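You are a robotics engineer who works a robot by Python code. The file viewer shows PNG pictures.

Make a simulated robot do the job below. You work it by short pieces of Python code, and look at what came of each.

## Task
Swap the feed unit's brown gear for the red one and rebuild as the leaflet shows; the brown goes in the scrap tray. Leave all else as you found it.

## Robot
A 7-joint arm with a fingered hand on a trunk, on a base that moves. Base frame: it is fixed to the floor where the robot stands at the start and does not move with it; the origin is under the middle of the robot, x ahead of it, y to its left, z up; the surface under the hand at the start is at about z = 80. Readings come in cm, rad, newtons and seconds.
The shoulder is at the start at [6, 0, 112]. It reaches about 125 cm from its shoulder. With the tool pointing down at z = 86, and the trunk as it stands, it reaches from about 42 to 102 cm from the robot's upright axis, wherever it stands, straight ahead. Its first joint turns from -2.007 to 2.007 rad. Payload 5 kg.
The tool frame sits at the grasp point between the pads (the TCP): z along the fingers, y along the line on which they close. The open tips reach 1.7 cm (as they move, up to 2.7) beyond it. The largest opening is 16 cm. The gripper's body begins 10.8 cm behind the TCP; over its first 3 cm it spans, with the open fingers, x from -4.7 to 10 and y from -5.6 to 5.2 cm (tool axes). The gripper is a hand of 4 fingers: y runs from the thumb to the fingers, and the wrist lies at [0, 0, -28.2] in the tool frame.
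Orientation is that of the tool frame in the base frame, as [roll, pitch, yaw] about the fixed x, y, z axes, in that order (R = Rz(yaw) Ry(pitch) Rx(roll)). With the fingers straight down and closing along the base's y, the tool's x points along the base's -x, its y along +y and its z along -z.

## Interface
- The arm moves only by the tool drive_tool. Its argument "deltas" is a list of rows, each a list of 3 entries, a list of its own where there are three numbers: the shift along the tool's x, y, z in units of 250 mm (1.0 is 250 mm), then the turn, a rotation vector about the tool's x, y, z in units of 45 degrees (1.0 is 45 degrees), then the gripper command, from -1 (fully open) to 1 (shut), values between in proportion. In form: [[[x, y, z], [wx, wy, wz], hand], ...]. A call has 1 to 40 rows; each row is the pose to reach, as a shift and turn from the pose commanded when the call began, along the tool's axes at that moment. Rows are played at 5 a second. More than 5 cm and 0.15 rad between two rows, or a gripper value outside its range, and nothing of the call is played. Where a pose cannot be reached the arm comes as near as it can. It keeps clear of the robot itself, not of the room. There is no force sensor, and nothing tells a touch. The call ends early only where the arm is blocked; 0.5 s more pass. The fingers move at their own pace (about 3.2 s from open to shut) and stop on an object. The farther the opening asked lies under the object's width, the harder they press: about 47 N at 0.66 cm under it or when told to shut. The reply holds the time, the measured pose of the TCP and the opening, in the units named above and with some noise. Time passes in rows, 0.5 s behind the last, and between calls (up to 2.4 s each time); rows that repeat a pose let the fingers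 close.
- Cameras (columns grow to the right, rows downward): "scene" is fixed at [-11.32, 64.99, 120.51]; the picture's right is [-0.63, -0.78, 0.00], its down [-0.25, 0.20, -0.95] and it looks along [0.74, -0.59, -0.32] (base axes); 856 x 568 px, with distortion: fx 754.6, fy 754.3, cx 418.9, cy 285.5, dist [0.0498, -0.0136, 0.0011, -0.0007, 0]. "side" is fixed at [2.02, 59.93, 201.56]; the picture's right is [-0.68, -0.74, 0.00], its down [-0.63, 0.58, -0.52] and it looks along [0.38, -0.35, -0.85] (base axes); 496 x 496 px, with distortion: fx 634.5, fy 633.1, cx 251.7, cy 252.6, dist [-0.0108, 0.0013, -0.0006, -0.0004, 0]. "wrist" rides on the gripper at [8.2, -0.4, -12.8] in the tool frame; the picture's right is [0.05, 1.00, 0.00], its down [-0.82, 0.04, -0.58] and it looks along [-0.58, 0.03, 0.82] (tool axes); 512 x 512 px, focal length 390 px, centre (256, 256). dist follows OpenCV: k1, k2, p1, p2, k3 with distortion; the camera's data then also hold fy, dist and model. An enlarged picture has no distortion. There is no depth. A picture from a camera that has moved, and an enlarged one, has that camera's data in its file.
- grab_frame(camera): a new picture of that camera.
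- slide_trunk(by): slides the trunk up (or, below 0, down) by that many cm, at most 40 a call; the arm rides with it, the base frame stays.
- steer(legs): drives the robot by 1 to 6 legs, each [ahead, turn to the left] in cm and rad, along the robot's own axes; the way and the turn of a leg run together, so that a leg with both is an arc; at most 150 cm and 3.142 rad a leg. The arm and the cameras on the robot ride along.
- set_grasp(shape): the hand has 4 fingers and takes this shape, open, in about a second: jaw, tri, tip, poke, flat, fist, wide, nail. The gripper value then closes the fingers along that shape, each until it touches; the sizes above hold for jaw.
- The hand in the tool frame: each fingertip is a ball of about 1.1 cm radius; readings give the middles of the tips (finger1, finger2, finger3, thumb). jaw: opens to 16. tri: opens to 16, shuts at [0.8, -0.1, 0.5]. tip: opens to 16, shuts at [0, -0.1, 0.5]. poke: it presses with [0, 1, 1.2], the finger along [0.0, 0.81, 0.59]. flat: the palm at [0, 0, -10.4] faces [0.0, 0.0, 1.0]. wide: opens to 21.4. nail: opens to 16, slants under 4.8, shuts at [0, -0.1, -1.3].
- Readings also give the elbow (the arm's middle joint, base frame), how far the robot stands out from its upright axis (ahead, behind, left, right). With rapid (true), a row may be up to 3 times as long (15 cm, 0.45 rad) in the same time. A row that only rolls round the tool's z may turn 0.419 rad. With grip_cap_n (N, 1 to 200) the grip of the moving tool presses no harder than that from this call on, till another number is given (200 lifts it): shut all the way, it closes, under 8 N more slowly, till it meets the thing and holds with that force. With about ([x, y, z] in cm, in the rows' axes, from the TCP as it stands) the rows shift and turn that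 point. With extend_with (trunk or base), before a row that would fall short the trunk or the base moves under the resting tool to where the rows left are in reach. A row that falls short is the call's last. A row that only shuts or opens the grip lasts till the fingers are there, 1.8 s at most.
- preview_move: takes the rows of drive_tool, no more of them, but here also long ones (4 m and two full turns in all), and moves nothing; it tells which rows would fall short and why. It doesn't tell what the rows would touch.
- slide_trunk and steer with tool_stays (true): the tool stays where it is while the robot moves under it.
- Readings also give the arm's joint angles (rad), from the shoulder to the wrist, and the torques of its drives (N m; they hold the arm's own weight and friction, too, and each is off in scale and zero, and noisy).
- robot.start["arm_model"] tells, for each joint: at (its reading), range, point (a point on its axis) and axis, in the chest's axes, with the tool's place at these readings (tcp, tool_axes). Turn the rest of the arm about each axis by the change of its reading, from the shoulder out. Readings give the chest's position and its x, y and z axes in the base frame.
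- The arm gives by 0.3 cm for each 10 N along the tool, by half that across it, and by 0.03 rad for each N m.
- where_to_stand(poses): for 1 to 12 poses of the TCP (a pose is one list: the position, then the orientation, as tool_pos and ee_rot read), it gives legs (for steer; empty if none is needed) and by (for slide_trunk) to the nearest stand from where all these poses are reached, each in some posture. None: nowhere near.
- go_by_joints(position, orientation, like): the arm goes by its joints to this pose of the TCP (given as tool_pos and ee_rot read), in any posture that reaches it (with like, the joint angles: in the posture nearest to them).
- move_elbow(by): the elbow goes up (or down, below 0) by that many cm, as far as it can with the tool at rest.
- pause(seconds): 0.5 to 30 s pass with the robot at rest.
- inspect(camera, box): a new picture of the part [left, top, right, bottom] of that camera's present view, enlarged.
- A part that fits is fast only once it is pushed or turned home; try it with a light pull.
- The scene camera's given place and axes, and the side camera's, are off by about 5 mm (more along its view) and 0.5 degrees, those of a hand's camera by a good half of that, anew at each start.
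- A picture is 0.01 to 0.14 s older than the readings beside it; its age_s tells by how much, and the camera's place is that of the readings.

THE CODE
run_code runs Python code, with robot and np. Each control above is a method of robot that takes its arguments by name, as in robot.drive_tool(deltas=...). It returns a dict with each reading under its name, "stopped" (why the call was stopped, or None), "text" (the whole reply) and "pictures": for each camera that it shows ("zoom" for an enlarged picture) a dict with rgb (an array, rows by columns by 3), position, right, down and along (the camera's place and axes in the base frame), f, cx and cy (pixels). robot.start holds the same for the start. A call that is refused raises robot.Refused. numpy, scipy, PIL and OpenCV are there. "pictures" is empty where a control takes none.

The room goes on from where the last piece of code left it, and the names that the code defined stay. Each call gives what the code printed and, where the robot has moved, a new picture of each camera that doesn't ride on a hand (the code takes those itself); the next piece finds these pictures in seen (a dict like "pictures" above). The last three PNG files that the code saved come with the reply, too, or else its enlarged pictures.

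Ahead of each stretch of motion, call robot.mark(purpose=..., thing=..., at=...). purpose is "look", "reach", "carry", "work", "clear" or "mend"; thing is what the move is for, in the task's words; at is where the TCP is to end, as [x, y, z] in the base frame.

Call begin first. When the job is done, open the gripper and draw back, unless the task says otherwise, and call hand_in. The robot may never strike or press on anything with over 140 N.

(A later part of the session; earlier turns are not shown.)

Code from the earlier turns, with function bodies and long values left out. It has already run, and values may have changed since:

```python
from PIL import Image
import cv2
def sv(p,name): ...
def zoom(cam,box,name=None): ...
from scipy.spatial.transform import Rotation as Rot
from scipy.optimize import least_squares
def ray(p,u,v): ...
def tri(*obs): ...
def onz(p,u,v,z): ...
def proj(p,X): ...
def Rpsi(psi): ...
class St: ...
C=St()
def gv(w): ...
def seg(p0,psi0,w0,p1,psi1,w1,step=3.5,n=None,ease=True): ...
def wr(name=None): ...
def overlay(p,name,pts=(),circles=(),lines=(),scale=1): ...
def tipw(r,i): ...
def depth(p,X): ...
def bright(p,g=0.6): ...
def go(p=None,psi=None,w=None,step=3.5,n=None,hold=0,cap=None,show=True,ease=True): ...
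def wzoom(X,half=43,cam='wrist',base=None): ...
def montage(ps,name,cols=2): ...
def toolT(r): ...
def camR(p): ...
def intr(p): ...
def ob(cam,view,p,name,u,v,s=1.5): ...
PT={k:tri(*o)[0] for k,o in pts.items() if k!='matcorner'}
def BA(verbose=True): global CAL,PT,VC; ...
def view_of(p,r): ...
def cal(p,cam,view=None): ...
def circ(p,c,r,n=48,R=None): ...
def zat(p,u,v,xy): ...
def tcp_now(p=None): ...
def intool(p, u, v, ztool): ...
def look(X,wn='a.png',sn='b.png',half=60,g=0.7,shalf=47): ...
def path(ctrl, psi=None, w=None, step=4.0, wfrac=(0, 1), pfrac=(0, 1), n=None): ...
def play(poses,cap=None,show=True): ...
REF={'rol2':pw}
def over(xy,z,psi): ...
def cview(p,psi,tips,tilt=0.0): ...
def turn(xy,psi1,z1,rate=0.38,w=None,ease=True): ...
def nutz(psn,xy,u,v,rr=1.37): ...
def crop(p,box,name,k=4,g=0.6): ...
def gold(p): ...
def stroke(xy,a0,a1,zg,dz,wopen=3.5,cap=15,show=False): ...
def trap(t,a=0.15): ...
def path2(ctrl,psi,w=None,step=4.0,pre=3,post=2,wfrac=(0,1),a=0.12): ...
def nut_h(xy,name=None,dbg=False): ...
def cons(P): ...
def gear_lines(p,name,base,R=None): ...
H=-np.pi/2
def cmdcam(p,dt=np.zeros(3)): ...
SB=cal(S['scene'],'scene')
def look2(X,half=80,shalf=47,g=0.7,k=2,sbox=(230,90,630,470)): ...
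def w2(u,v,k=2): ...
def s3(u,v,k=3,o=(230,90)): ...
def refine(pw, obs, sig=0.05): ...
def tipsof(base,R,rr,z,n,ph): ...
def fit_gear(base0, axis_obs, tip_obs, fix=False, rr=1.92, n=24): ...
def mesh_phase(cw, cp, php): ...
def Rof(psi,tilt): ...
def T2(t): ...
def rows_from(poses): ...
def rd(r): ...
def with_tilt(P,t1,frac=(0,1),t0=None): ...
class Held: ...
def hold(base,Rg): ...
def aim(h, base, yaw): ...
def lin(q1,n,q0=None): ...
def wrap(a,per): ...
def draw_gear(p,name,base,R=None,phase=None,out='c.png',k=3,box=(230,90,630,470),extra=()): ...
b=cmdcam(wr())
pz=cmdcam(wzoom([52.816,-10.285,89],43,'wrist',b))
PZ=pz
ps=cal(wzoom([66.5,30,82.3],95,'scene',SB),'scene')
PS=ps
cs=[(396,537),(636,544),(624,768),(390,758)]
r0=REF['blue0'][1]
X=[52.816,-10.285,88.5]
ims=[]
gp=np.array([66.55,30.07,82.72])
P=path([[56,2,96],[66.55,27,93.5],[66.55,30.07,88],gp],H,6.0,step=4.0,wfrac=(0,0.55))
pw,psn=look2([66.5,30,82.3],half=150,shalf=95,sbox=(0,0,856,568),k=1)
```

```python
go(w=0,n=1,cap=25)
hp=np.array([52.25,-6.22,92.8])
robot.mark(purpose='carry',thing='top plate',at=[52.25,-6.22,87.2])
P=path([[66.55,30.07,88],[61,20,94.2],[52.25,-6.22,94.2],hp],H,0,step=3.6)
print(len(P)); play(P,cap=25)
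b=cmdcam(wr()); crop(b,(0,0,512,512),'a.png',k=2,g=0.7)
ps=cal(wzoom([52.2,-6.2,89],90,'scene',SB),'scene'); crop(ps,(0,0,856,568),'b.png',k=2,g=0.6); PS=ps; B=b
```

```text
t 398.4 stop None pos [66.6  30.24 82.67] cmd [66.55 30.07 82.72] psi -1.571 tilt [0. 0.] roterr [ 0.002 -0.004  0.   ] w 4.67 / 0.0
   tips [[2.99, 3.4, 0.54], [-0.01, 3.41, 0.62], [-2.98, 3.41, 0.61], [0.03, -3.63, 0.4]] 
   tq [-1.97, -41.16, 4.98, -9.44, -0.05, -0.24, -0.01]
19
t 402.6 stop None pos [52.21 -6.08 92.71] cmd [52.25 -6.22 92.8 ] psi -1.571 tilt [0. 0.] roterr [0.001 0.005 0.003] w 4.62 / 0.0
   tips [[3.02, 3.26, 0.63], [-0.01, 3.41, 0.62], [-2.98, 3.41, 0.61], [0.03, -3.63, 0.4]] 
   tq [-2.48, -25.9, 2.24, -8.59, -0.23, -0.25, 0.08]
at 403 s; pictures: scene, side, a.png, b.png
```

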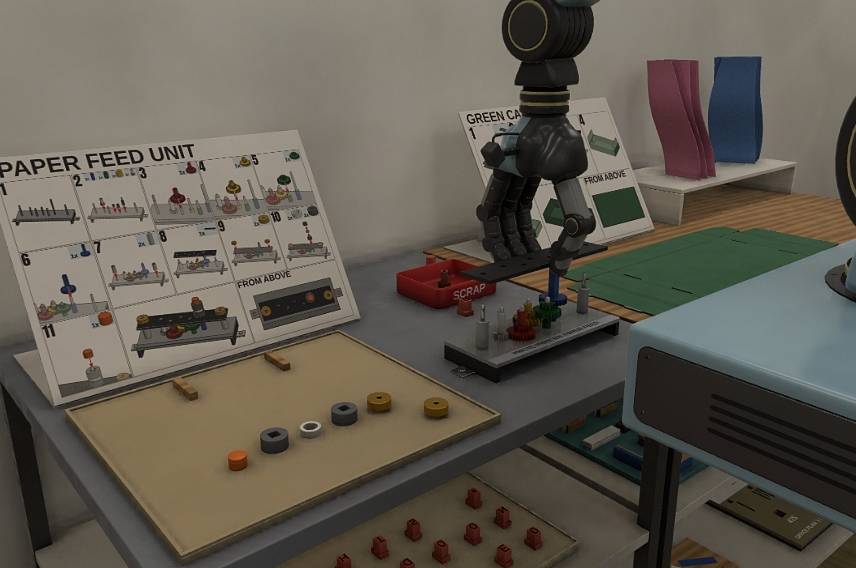

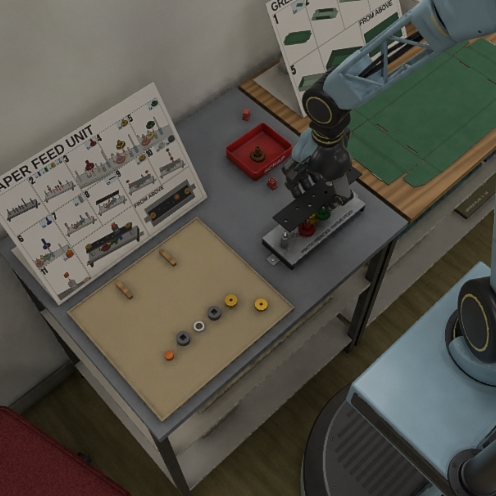

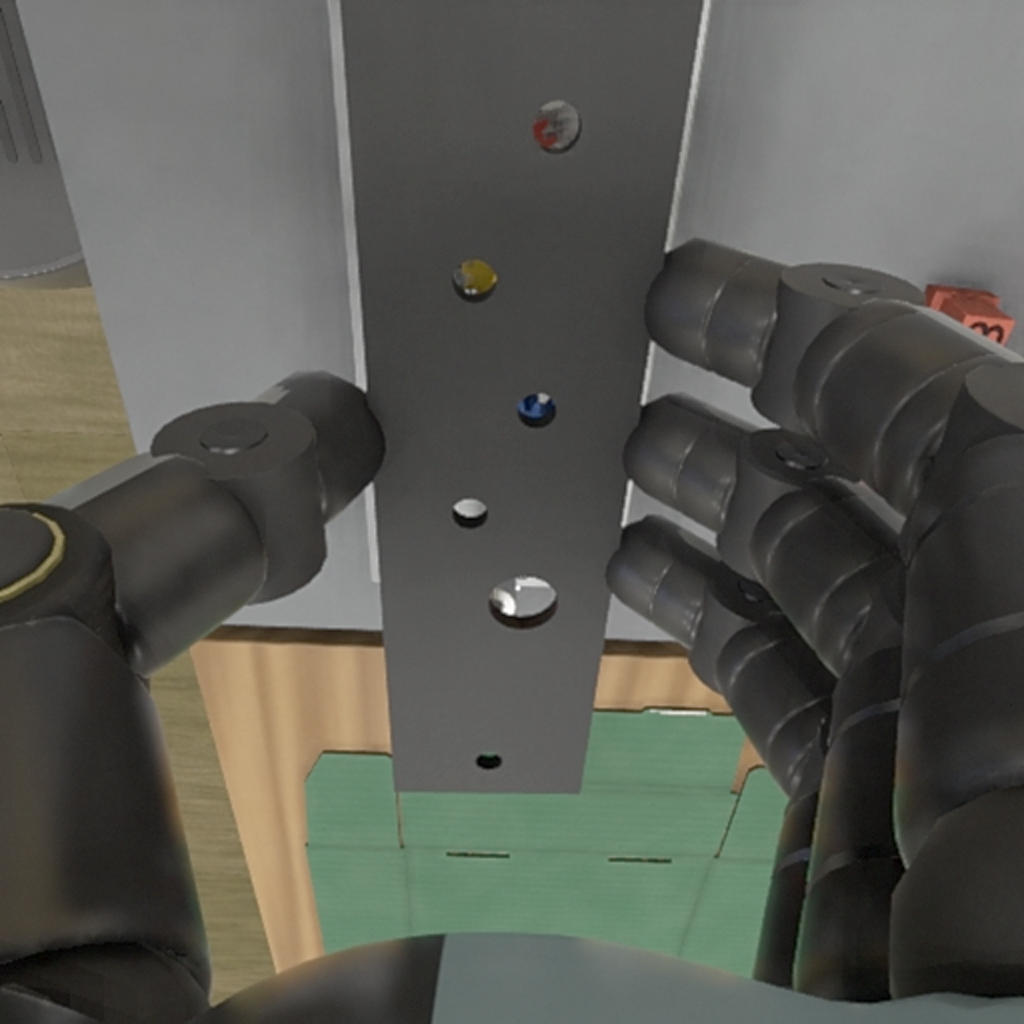

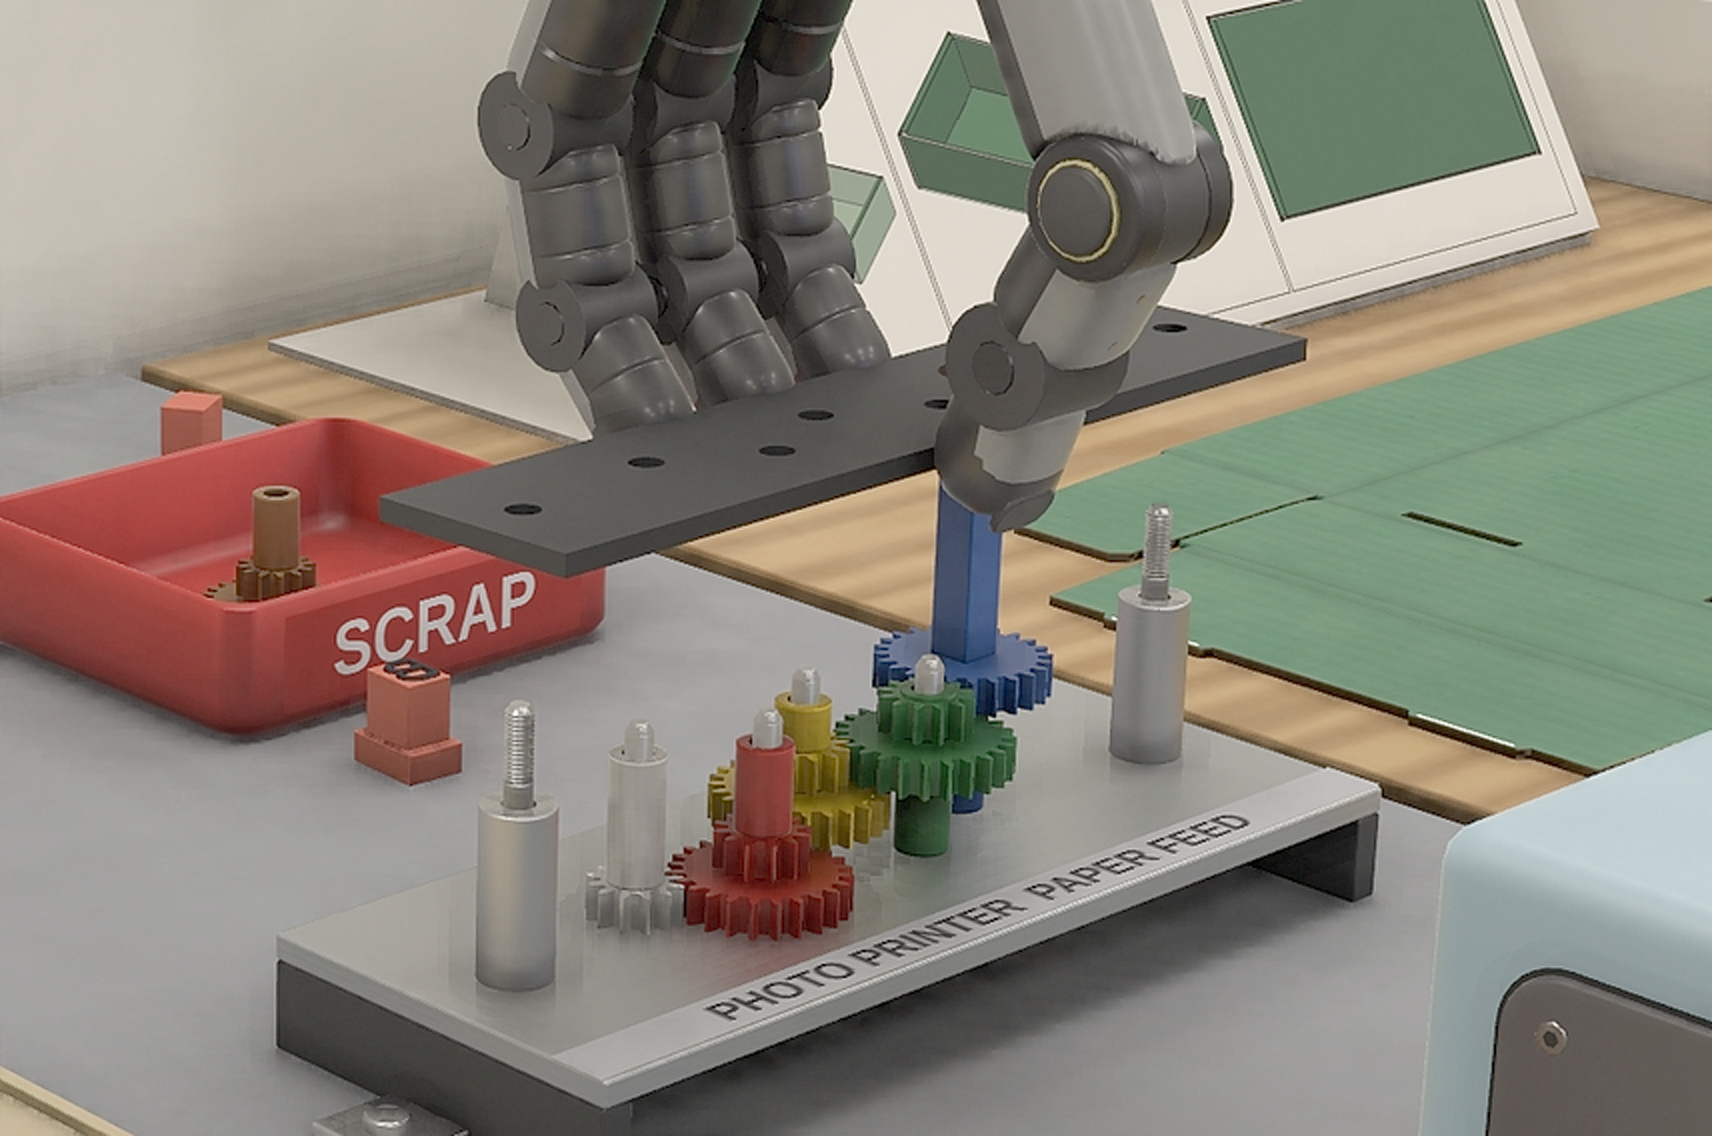

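```python
for k in ('plate','plate_up'):
    for x in REF[k]:
        if isinstance(x,dict): print(k,np.asarray(x['rgb']).shape,x['f'],x['cx'],x['cy'],np.round(x['position'],3))
        else: print(k,x)
crop(REF['plate'][0],(0,0,512,512),'a.png',k=2,g=0.7)
crop(REF['plate_up'][0],(0,0,512,512),'b.png',k=2,g=0.7)
```

```text
plate (512, 512, 3) 767.7 263.9 305.2 [52.043  1.736 99.89 ]
plate (569, 856, 3) 3576.4 -120.9 225.0 [-11.401  64.858 120.916]
plate_up (512, 512, 3) 767.7 261.9 336.7 [ 52.033   1.756 102.13 ]
plate_up (569, 856, 3) 3576.4 -120.9 262.9 [-11.401  64.858 120.916]
plate_up [52.25 -6.22 89.4 ]
at 403 s; pictures: a.png, b.png
```

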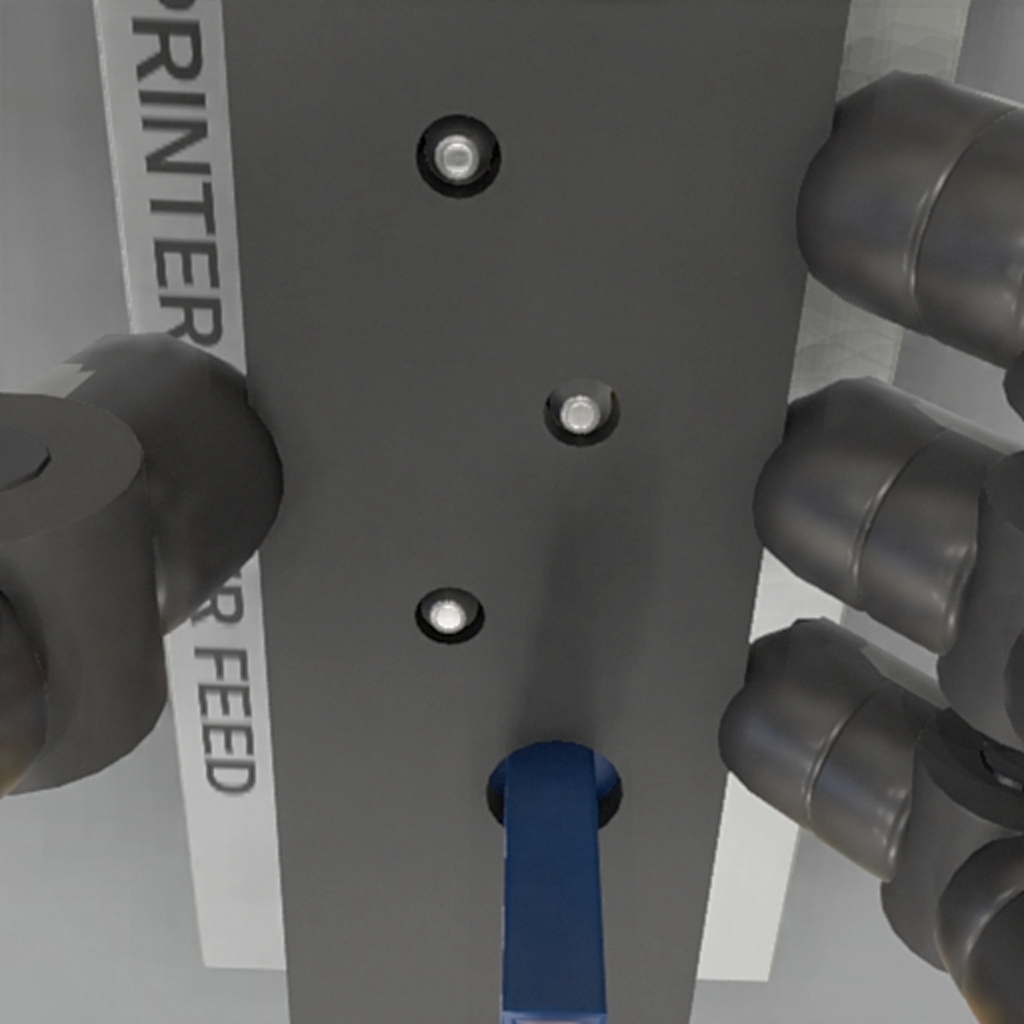

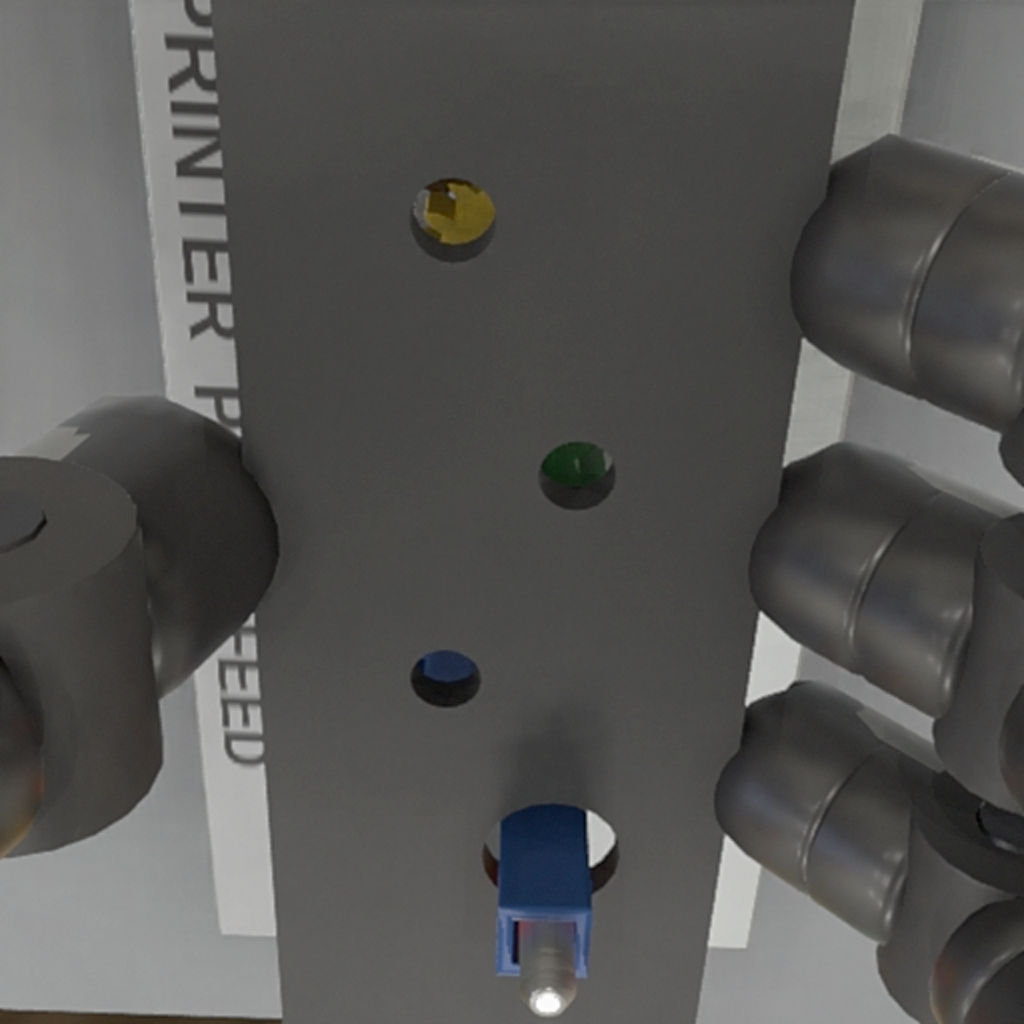

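```python
pz=cmdcam(zoom('wrist',[123,85,383,345])); print(pz['f'],pz['cx'],pz['cy']); crop(pz,(0,0,512,512),'a.png',k=2,g=0.7); PZ=pz
PSL=cal(wzoom([52.2,1,92.3],47,'scene',SB),'scene'); crop(PSL,(0,100,856,470),'b.png',k=2,g=0.6)
PSR=cal(wzoom([52.2,-14,92.3],47,'scene',SB),'scene'); crop(PSR,(0,100,856,470),'c.png',k=2,g=0.6)
```

```text
767.7 261.9 336.7
at 403 s; pictures: a.png, b.png, c.png
```

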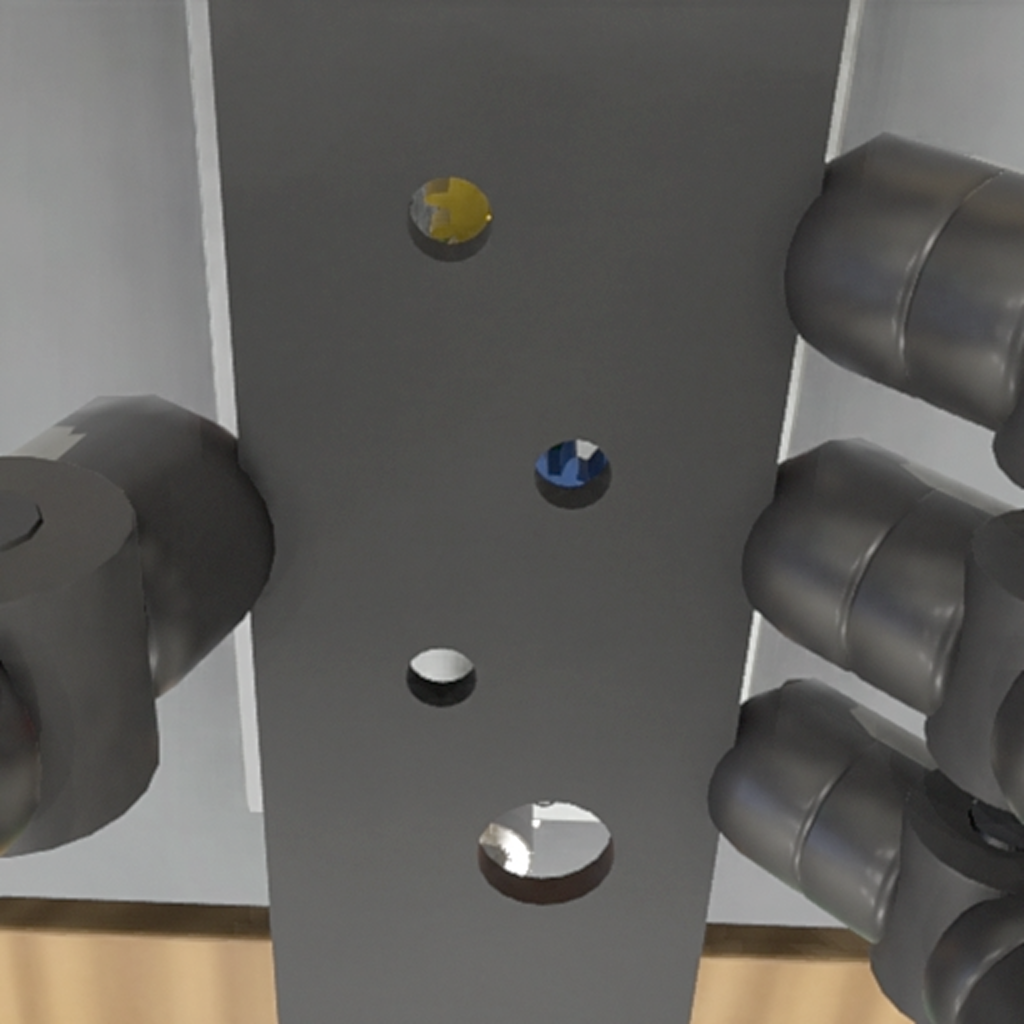

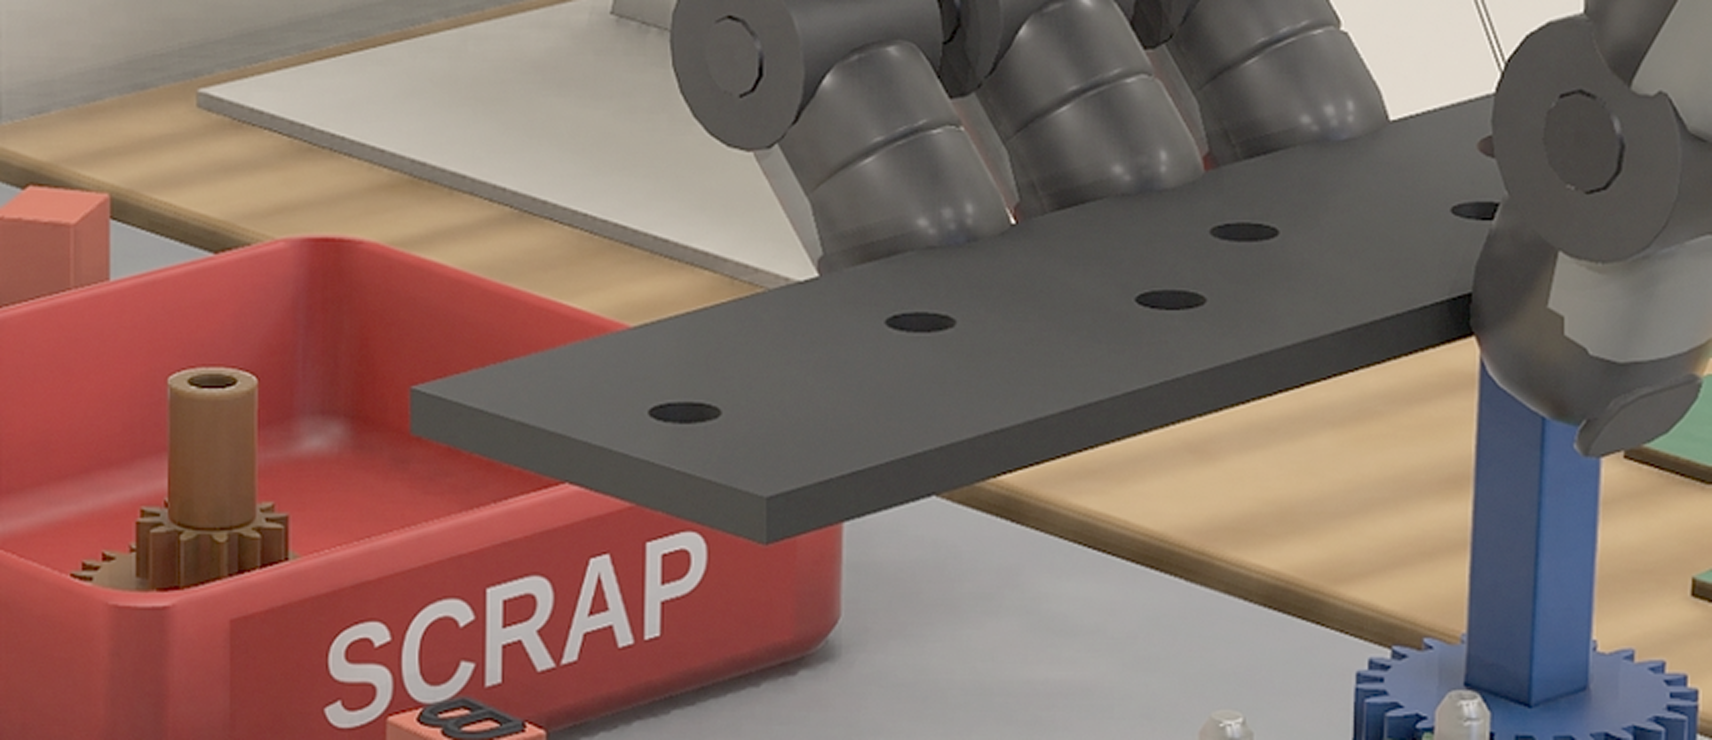

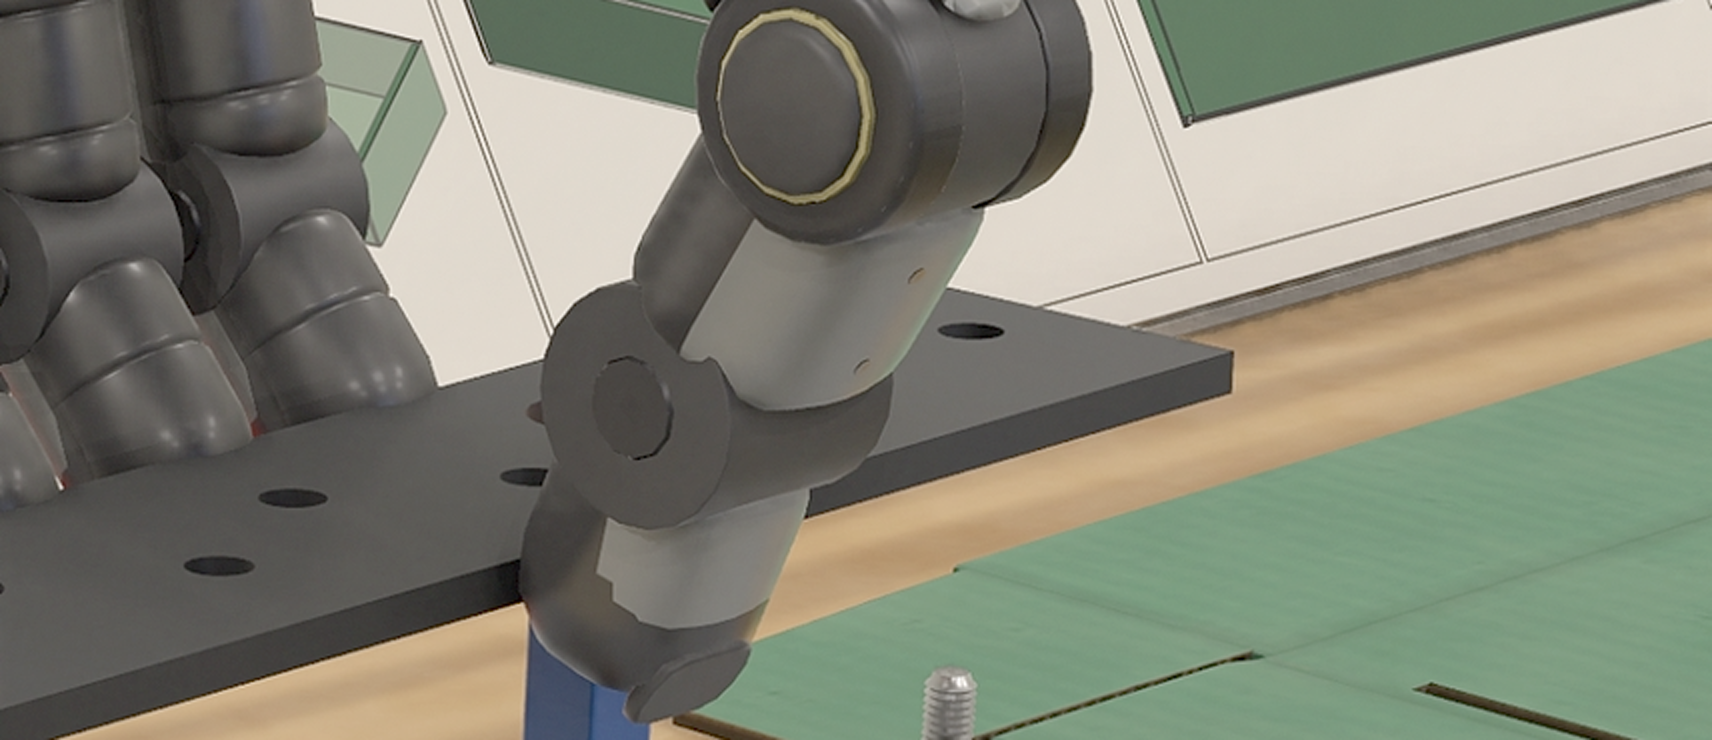

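```python
def sb(u,v): return ((u+0.5)/2-0.5,(v+0.5)/2-0.5+100)
c0=np.array([52.19,-6.22,86.73])
mod={k:np.r_[PT[k][:2],86.73] for k in ['nutL','white','brown','yellow','green','blue','nutR','plateNL','plateFL','plateNR','plateFR']}
def fitplate(obs,z0):
    def f(x):
        R=Rot.from_rotvec(x[3:]).as_matrix()
        return np.concatenate([(proj(p,c0+x[:3]+R@(mod[k]-c0))-np.array(uv))/s for p,k,uv,s in obs]+[x[3:5]/0.02])
    s=least_squares(f,[0,0,z0,0,0,0]); print(np.round(s.x,4),'res',np.round(s.fun[:-2],1)); return s.x
ow=[(PZ,'brown',w2(450,218),0.7),(PZ,'yellow',w2(573,473),0.7),(PZ,'green',w2(441,676),0.7),(PZ,'blue',w2(546,851),0.7),(B,'white',w2(556,126),0.5),(B,'nutR',w2(488.5,760),0.5),(B,'plateNR',w2(396,792),0.5),(B,'plateFR',w2(582,794),0.5)]
os_=[(PSL,'nutL',sb(684,412),1),(PSL,'white',sb(920,322),1),(PSL,'brown',sb(1170,299),1),(PSL,'yellow',sb(1244,231),1),(PSL,'plateNL',sb(767,496),1),(PSL,'plateFL',sb(411,388),1),(PSR,'nutR',sb(971,330),1),(PSR,'plateNR',sb(1232,351),1)]
x=fitplate(ow+os_,5.6); fitplate(ow,5.6); fitplate(os_,5.6)
pr=cal(REF['plate_up'][0],'wrist',(np.array([52.25,-6.22,89.4]),Rof(H,0)))
fitplate([(pr,'brown',w2(453,220),0.7),(pr,'yellow',w2(577,475),0.7),(pr,'green',w2(446,678),0.7),(pr,'blue',w2(551,853),0.7)],2.2)
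fitplate(ow[:4],5.6)
```

```text
[ 0.004  0.048  5.705 -0.003  0.023  0.003] res [-0.9 -0.1 -0.5 -0.4  0.4 -0.5 -0.4  0.5  0.7  1.3  1.7  0.5 -0.9 -0.8 -0.7 -0.9  0.7  0.2 -0.  -0.2 -0.1  0.2 -0.4  0.1 -0.1  0.5 -0.9 -0.6 -1.  -0.2  0.6
 -0.8]
[ 0.006  0.061  5.728 -0.003  0.02   0.003] res [-0.9 -0.5 -0.4 -0.4  0.5 -0.4 -0.2  0.9  0.8  0.7  1.8  0.8 -0.8 -0.7 -0.4 -0.4]
[ 0.178 -0.15   5.621 -0.004  0.023 -0.   ] res [ 0.8  0.1  0.2 -0.1 -0.1  0.3 -0.1  0.4 -0.5  0.3 -0.2 -0.6 -0.6  0.2  0.6 -0.4]
[0.052 0.061 2.371 0.005 0.01  0.006] res [-0.2  0.   0.1  0.2  0.2 -0.5 -0.2  0.3]
[0.009 0.069 5.75  0.005 0.013 0.001] res [-0.3 -0.   0.1  0.3  0.5 -0.6 -0.3  0.4]
at 403 s; pictures: none, as the robot has not moved
```

```python
go([52.26,-6.24,91.48],n=3,cap=25)
b=cmdcam(wr()); pz=cmdcam(wzoom([52.816,-10.285,91.1],43,'wrist',b)); 
PZ=pz
overlay(bright(pz,0.7),'a.png',scale=2,lines=[circ(pz,[52.816,-10.285,91.115],0.8)],pts=[proj(pz,PT['blue'])])
```

```text
t 403.5 stop None pos [52.3  -6.19 91.53] cmd [52.26 -6.24 91.48] psi -1.571 tilt [0. 0.] roterr [-0.     0.005  0.001] w 4.62 / 0.0
   tips [[3.02, 3.26, 0.63], [-0.01, 3.41, 0.62], [-2.98, 3.41, 0.61], [0.03, -3.63, 0.4]] 
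   tq [-2.0, -25.66, 2.42, -8.28, -0.1, -0.33, 0.03]
at 404 s; pictures: scene, side, a.png
```

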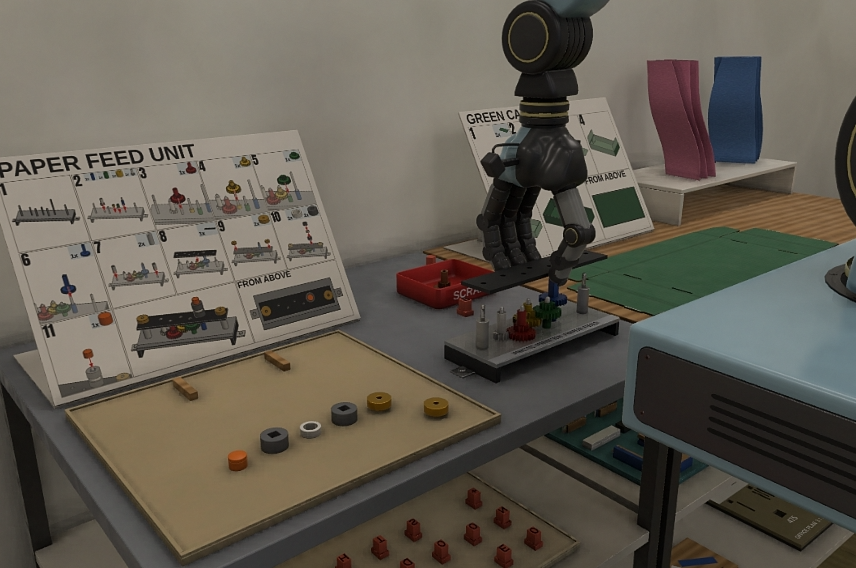

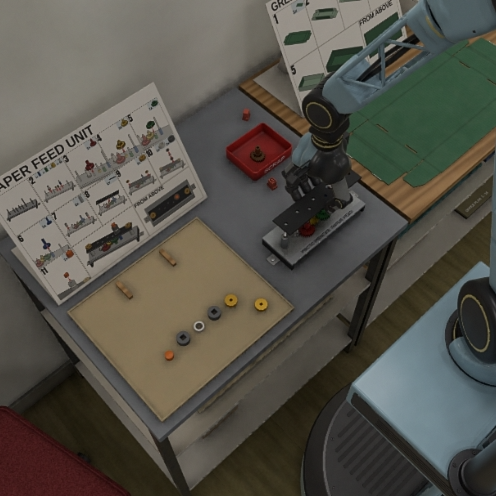

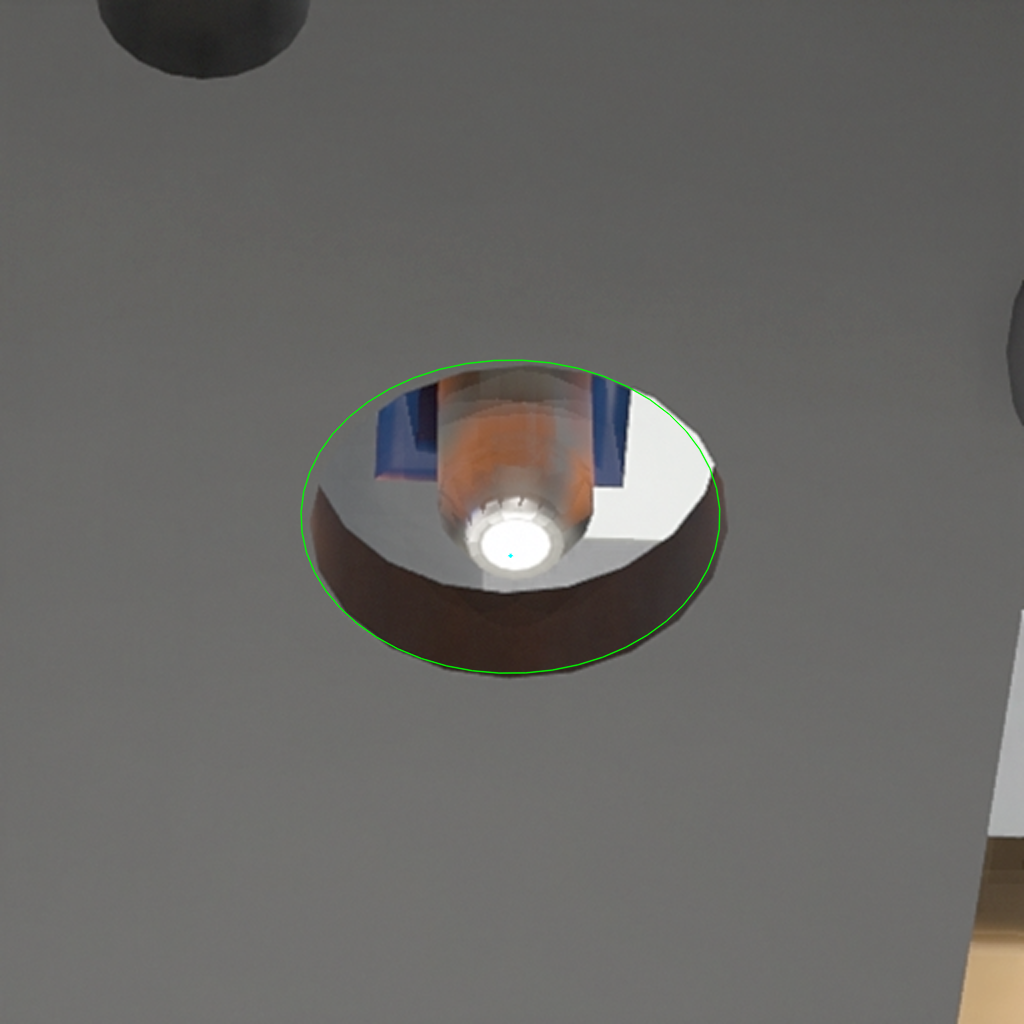

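```python
a=onz(PZ,*w2(375,477),90.47); b_=onz(PZ,*w2(623,487),90.47); sc=(a+b_)/2+np.array([0,0.495,0]); print(a,b_,sc)
hc=np.array([52.816+0.031,-10.285-0.025]); pin=onz(PZ,*w2(516,545),91.31); print(pin)
d=0.5*(sc[:2]+pin[:2])-hc; print(d)
p1=C.p+np.r_[d,0]
P=[(p1+[0,0,-0.05],H,0.0)]+[(np.r_[p1[:2],z],H,0.0) for z in (91.2,90.8,90.2,89.7,89.4)]
play(P,cap=25)
PSL=cal(wzoom([52.2,1,88.9],47,'scene',SB),'scene'); crop(PSL,(0,100,856,470),'b.png',k=2,g=0.6)
PSR=cal(wzoom([52.2,-14,88.9],47,'scene',SB),'scene'); crop(PSR,(0,100,856,470),'c.png',k=2,g=0.6)
pz=cmdcam(zoom('wrist',[123,85,383,345])); crop(pz,(0,0,512,512),'a.png',k=2,g=0.7); PZ=pz
```

```text
[ 52.302 -10.666  90.47 ] [ 53.291 -10.664  90.47 ] [ 52.797 -10.17   90.47 ]
[ 52.836 -10.233  91.31 ]
[-0.031  0.109]
t 405.0 stop None pos [52.3 -6.  89.3] cmd [52.229 -6.131 89.4  ] psi -1.571 tilt [0. 0.] roterr [-0.     0.005  0.001] w 4.62 / 0.0
   tips [[3.02, 3.26, 0.63], [-0.01, 3.41, 0.62], [-2.98, 3.41, 0.61], [0.03, -3.63, 0.4]] 
   tq [-1.68, -28.19, 2.3, -7.12, -0.11, -0.4, 0.04]
at 405 s; pictures: scene, side, b.png, c.png, a.png
```

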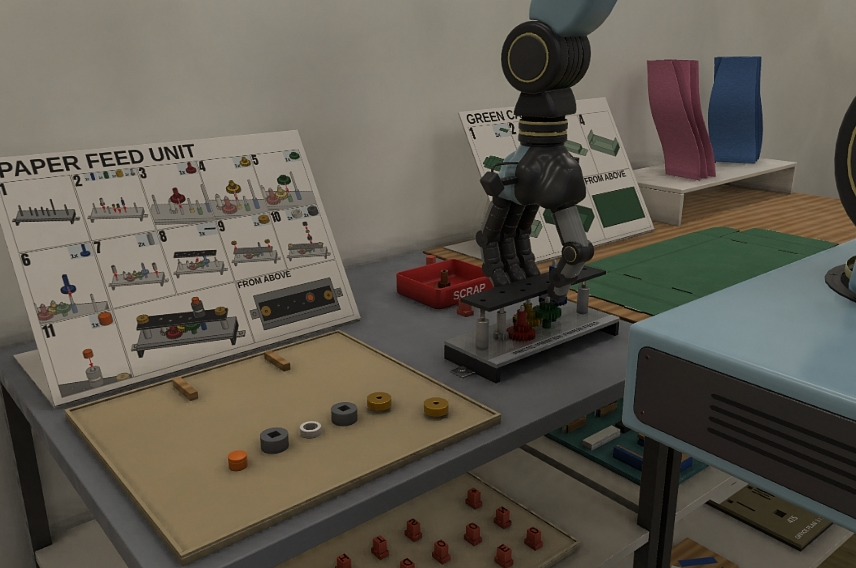

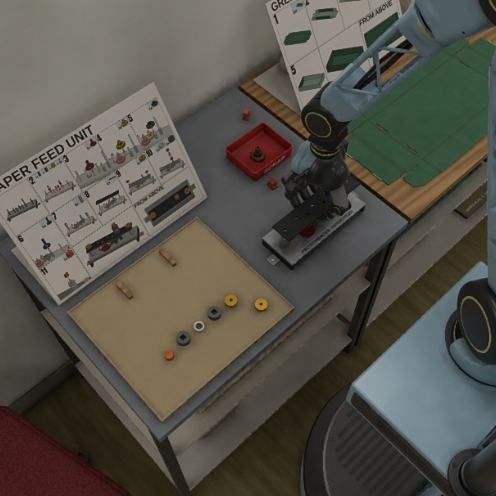

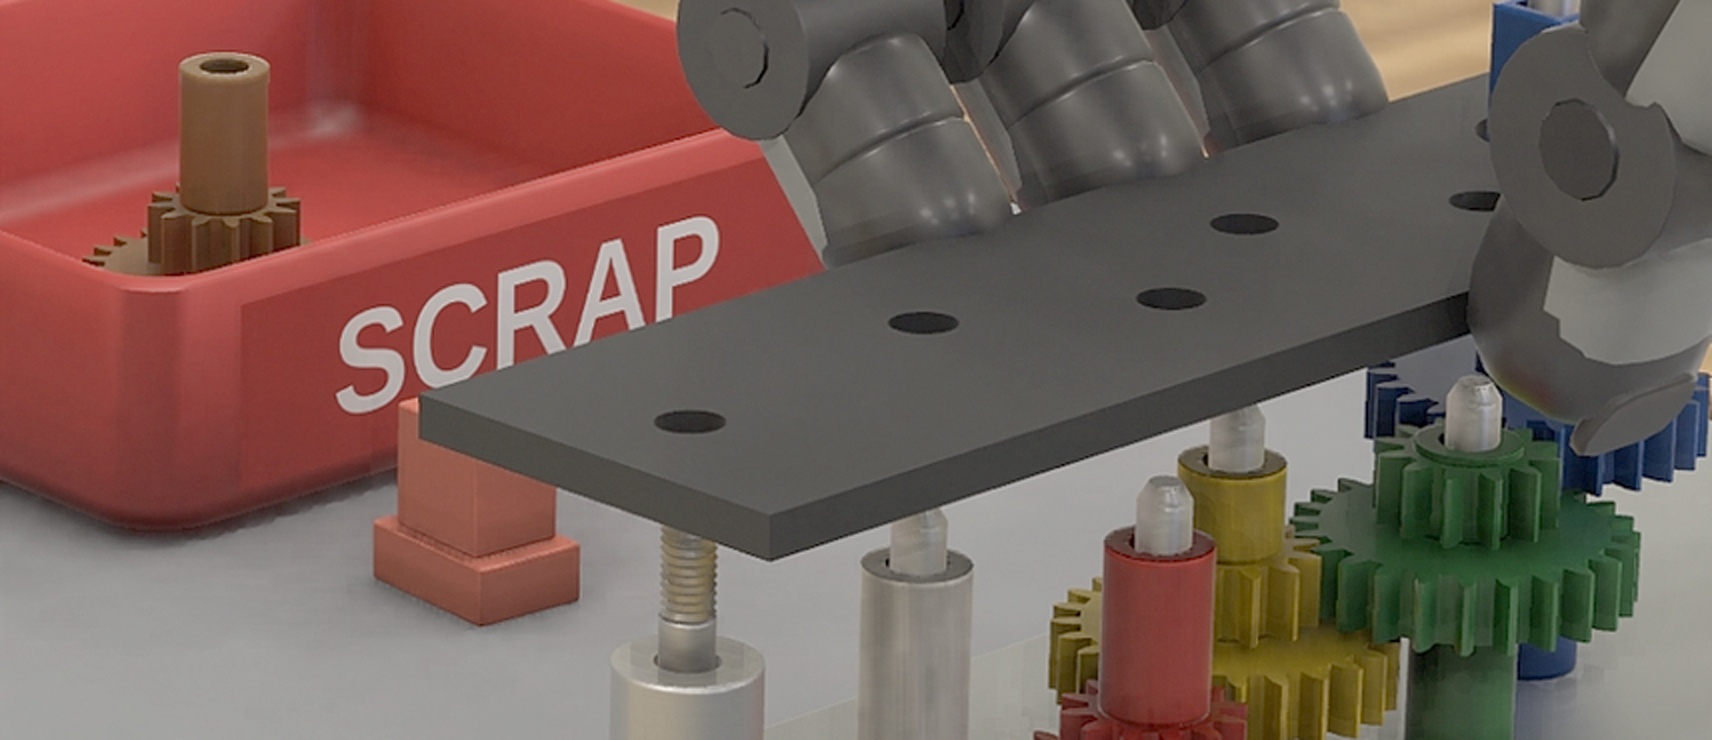

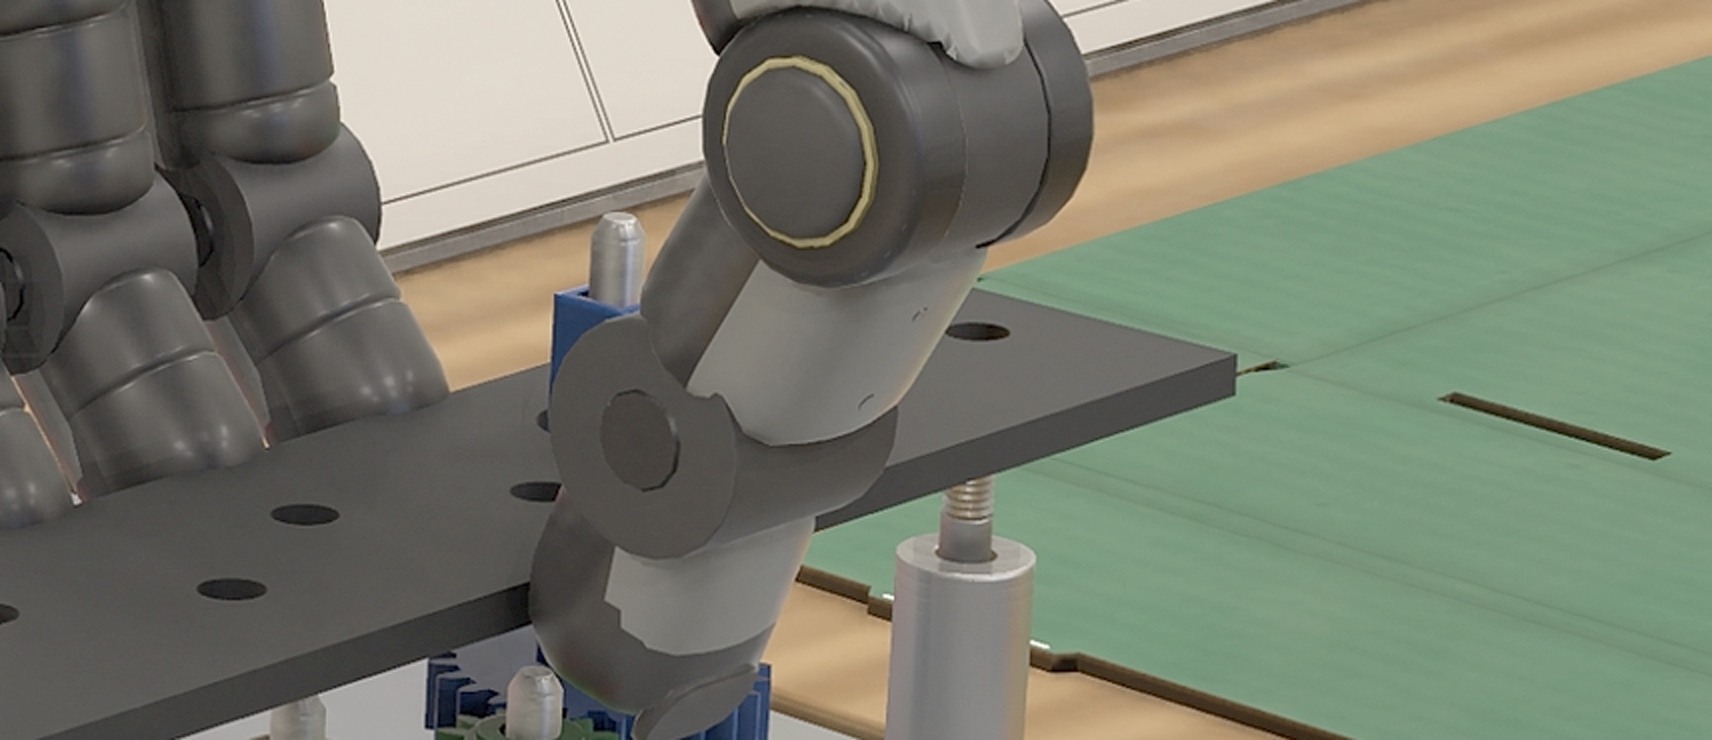

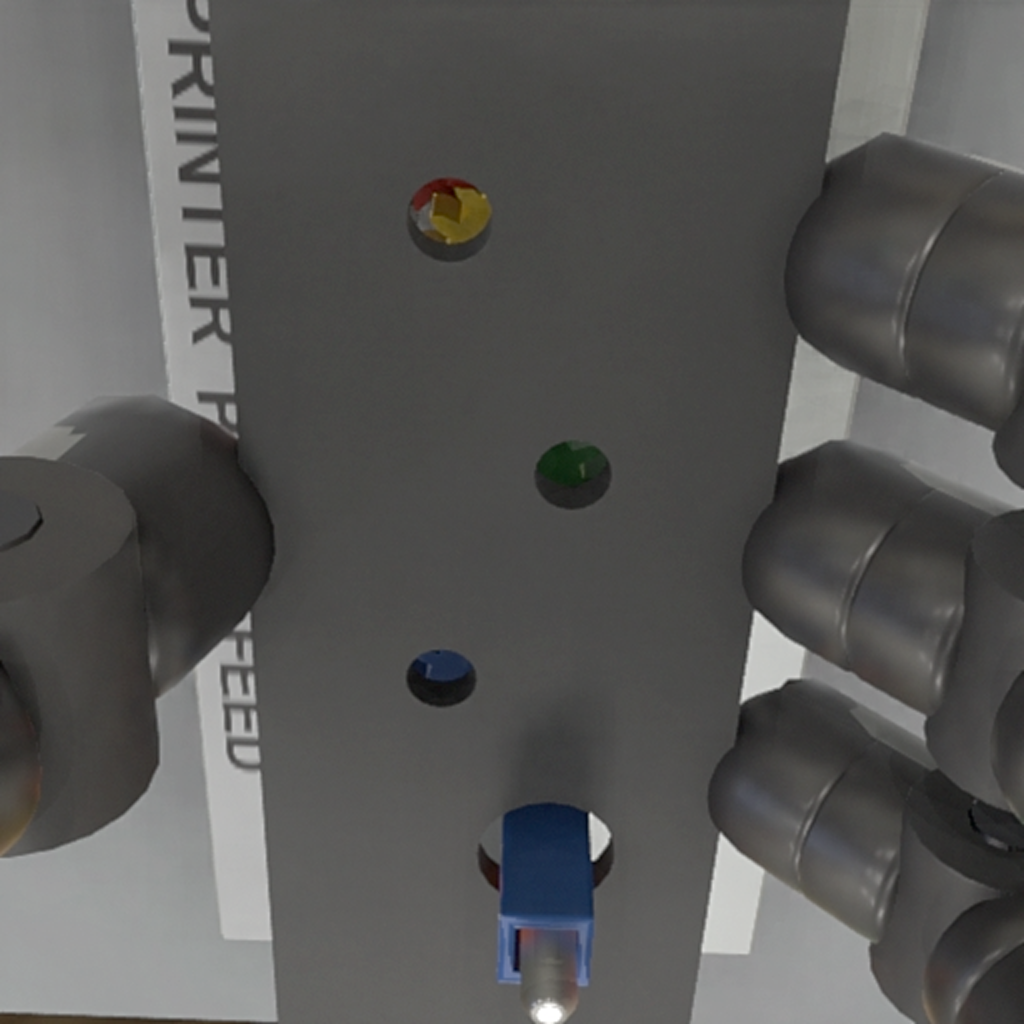

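```python
ow=[(PZ,'brown',w2(450,219),0.7),(PZ,'yellow',w2(573,474),0.7),(PZ,'green',w2(441,677),0.7),(PZ,'blue',w2(546,852),0.7)]
os_=[(PSL,'nutL',sb(690,421),1),(PSL,'white',sb(923,322),1),(PSL,'brown',sb(1170,298),1),(PSL,'yellow',sb(1244,223),1),(PSL,'plateNL',sb(772,515),1),(PSL,'plateFL',sb(419,394),1),(PSR,'nutR',sb(977,331),1),(PSR,'plateNR',sb(1236,354),1)]
x=fitplate(ow+os_,2.3); fitplate(os_,2.3)
print('pin',onz(PZ,*w2(547,1012),91.31),'ref',onz(pr,*w2(546,1001),91.31))
def s2(q): return np.round([(q[0]+0.5)*2-0.5,(q[1]-100+0.5)*2-0.5])
print('studL',s2(proj(PSL,[*PT['nutL'][:2],86.6])),s2(proj(PSL,[*PT['nutL'][:2],89.02])),'studR',s2(proj(PSR,[*PT['nutR'][:2],86.6])),s2(proj(PSR,[*PT['nutR'][:2],89.04])))
print('red',s2(proj(PSL,PT['brown'])),s2(proj(PSL,[*PT['brown'][:2],89.04])),'white',s2(proj(PSL,PT['white'])),s2(proj(PSL,[*PT['white'][:2],89.0])))
```

```text
[-0.018  0.075  2.232 -0.003  0.022  0.002] res [-0.7  2.  -1.   0.4  0.5 -0.7 -0.8 -0.3  0.1  0.4 -0.3  0.2 -0.2  0.4 -0.7  0.4 -0.9  0.3 -0.8 -0.7 -1.3 -0.2 -0.2 -0.3]
[ 0.015  0.02   2.211 -0.003  0.022  0.001] res [ 0.5  0.3  0.3  0.1  0.3  0.3 -0.1  0.4 -0.6  0.  -0.2 -0.8 -0.6 -0.1  0.4 -0.3]
pin [ 52.825 -10.324  91.31 ] ref [ 52.826 -10.248  91.31 ]
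studL [688. 631.] [693. 411.] studR [966. 526.] [979. 325.]
red [1166.  480.] [1173.  290.] white [920. 501.] [926. 314.]
at 405 s; pictures: none, as the robot has not moved
```

```python
xy=np.array([52.245,-6.195])
P=[(np.r_[xy,z],H,0.0) for z in (89.3,89.05,88.7,88.25,87.85,87.6,87.4,87.22,87.15)]
play(P,cap=25)
PSL=cal(wzoom([52.2,1,86.7],47,'scene',SB),'scene'); crop(PSL,(0,100,856,470),'b.png',k=2,g=0.6)
PSR=cal(wzoom([52.2,-14,86.7],47,'scene',SB),'scene'); crop(PSR,(0,100,856,470),'c.png',k=2,g=0.6)
pz=cmdcam(zoom('wrist',[123,85,383,345])); crop(pz,(0,0,512,512),'a.png',k=2,g=0.7); PZ=pz
for k,p in [('plateNL',PSL),('plateFL',PSL),('plateNR',PSR)]: print(k,s2(proj(p,PT[k])))
```

```text
t 407.2 stop None pos [52.35 -6.16 87.18] cmd [52.245 -6.195 87.15 ] psi -1.571 tilt [0. 0.] roterr [-0.     0.003  0.001] w 4.7 / 0.0
   tips [[3.02, 3.26, 0.63], [-0.01, 3.25, 0.58], [-3.08, 3.33, 0.62], [0.03, -3.63, 0.4]] 
   tq [-1.18, -27.86, 2.74, -8.06, -0.09, -0.35, -0.05]
plateNL [767. 530.]
plateFL [418. 390.]
plateNR [1238.  363.]
at 407 s; pictures: scene, side, b.png, c.png, a.png
```

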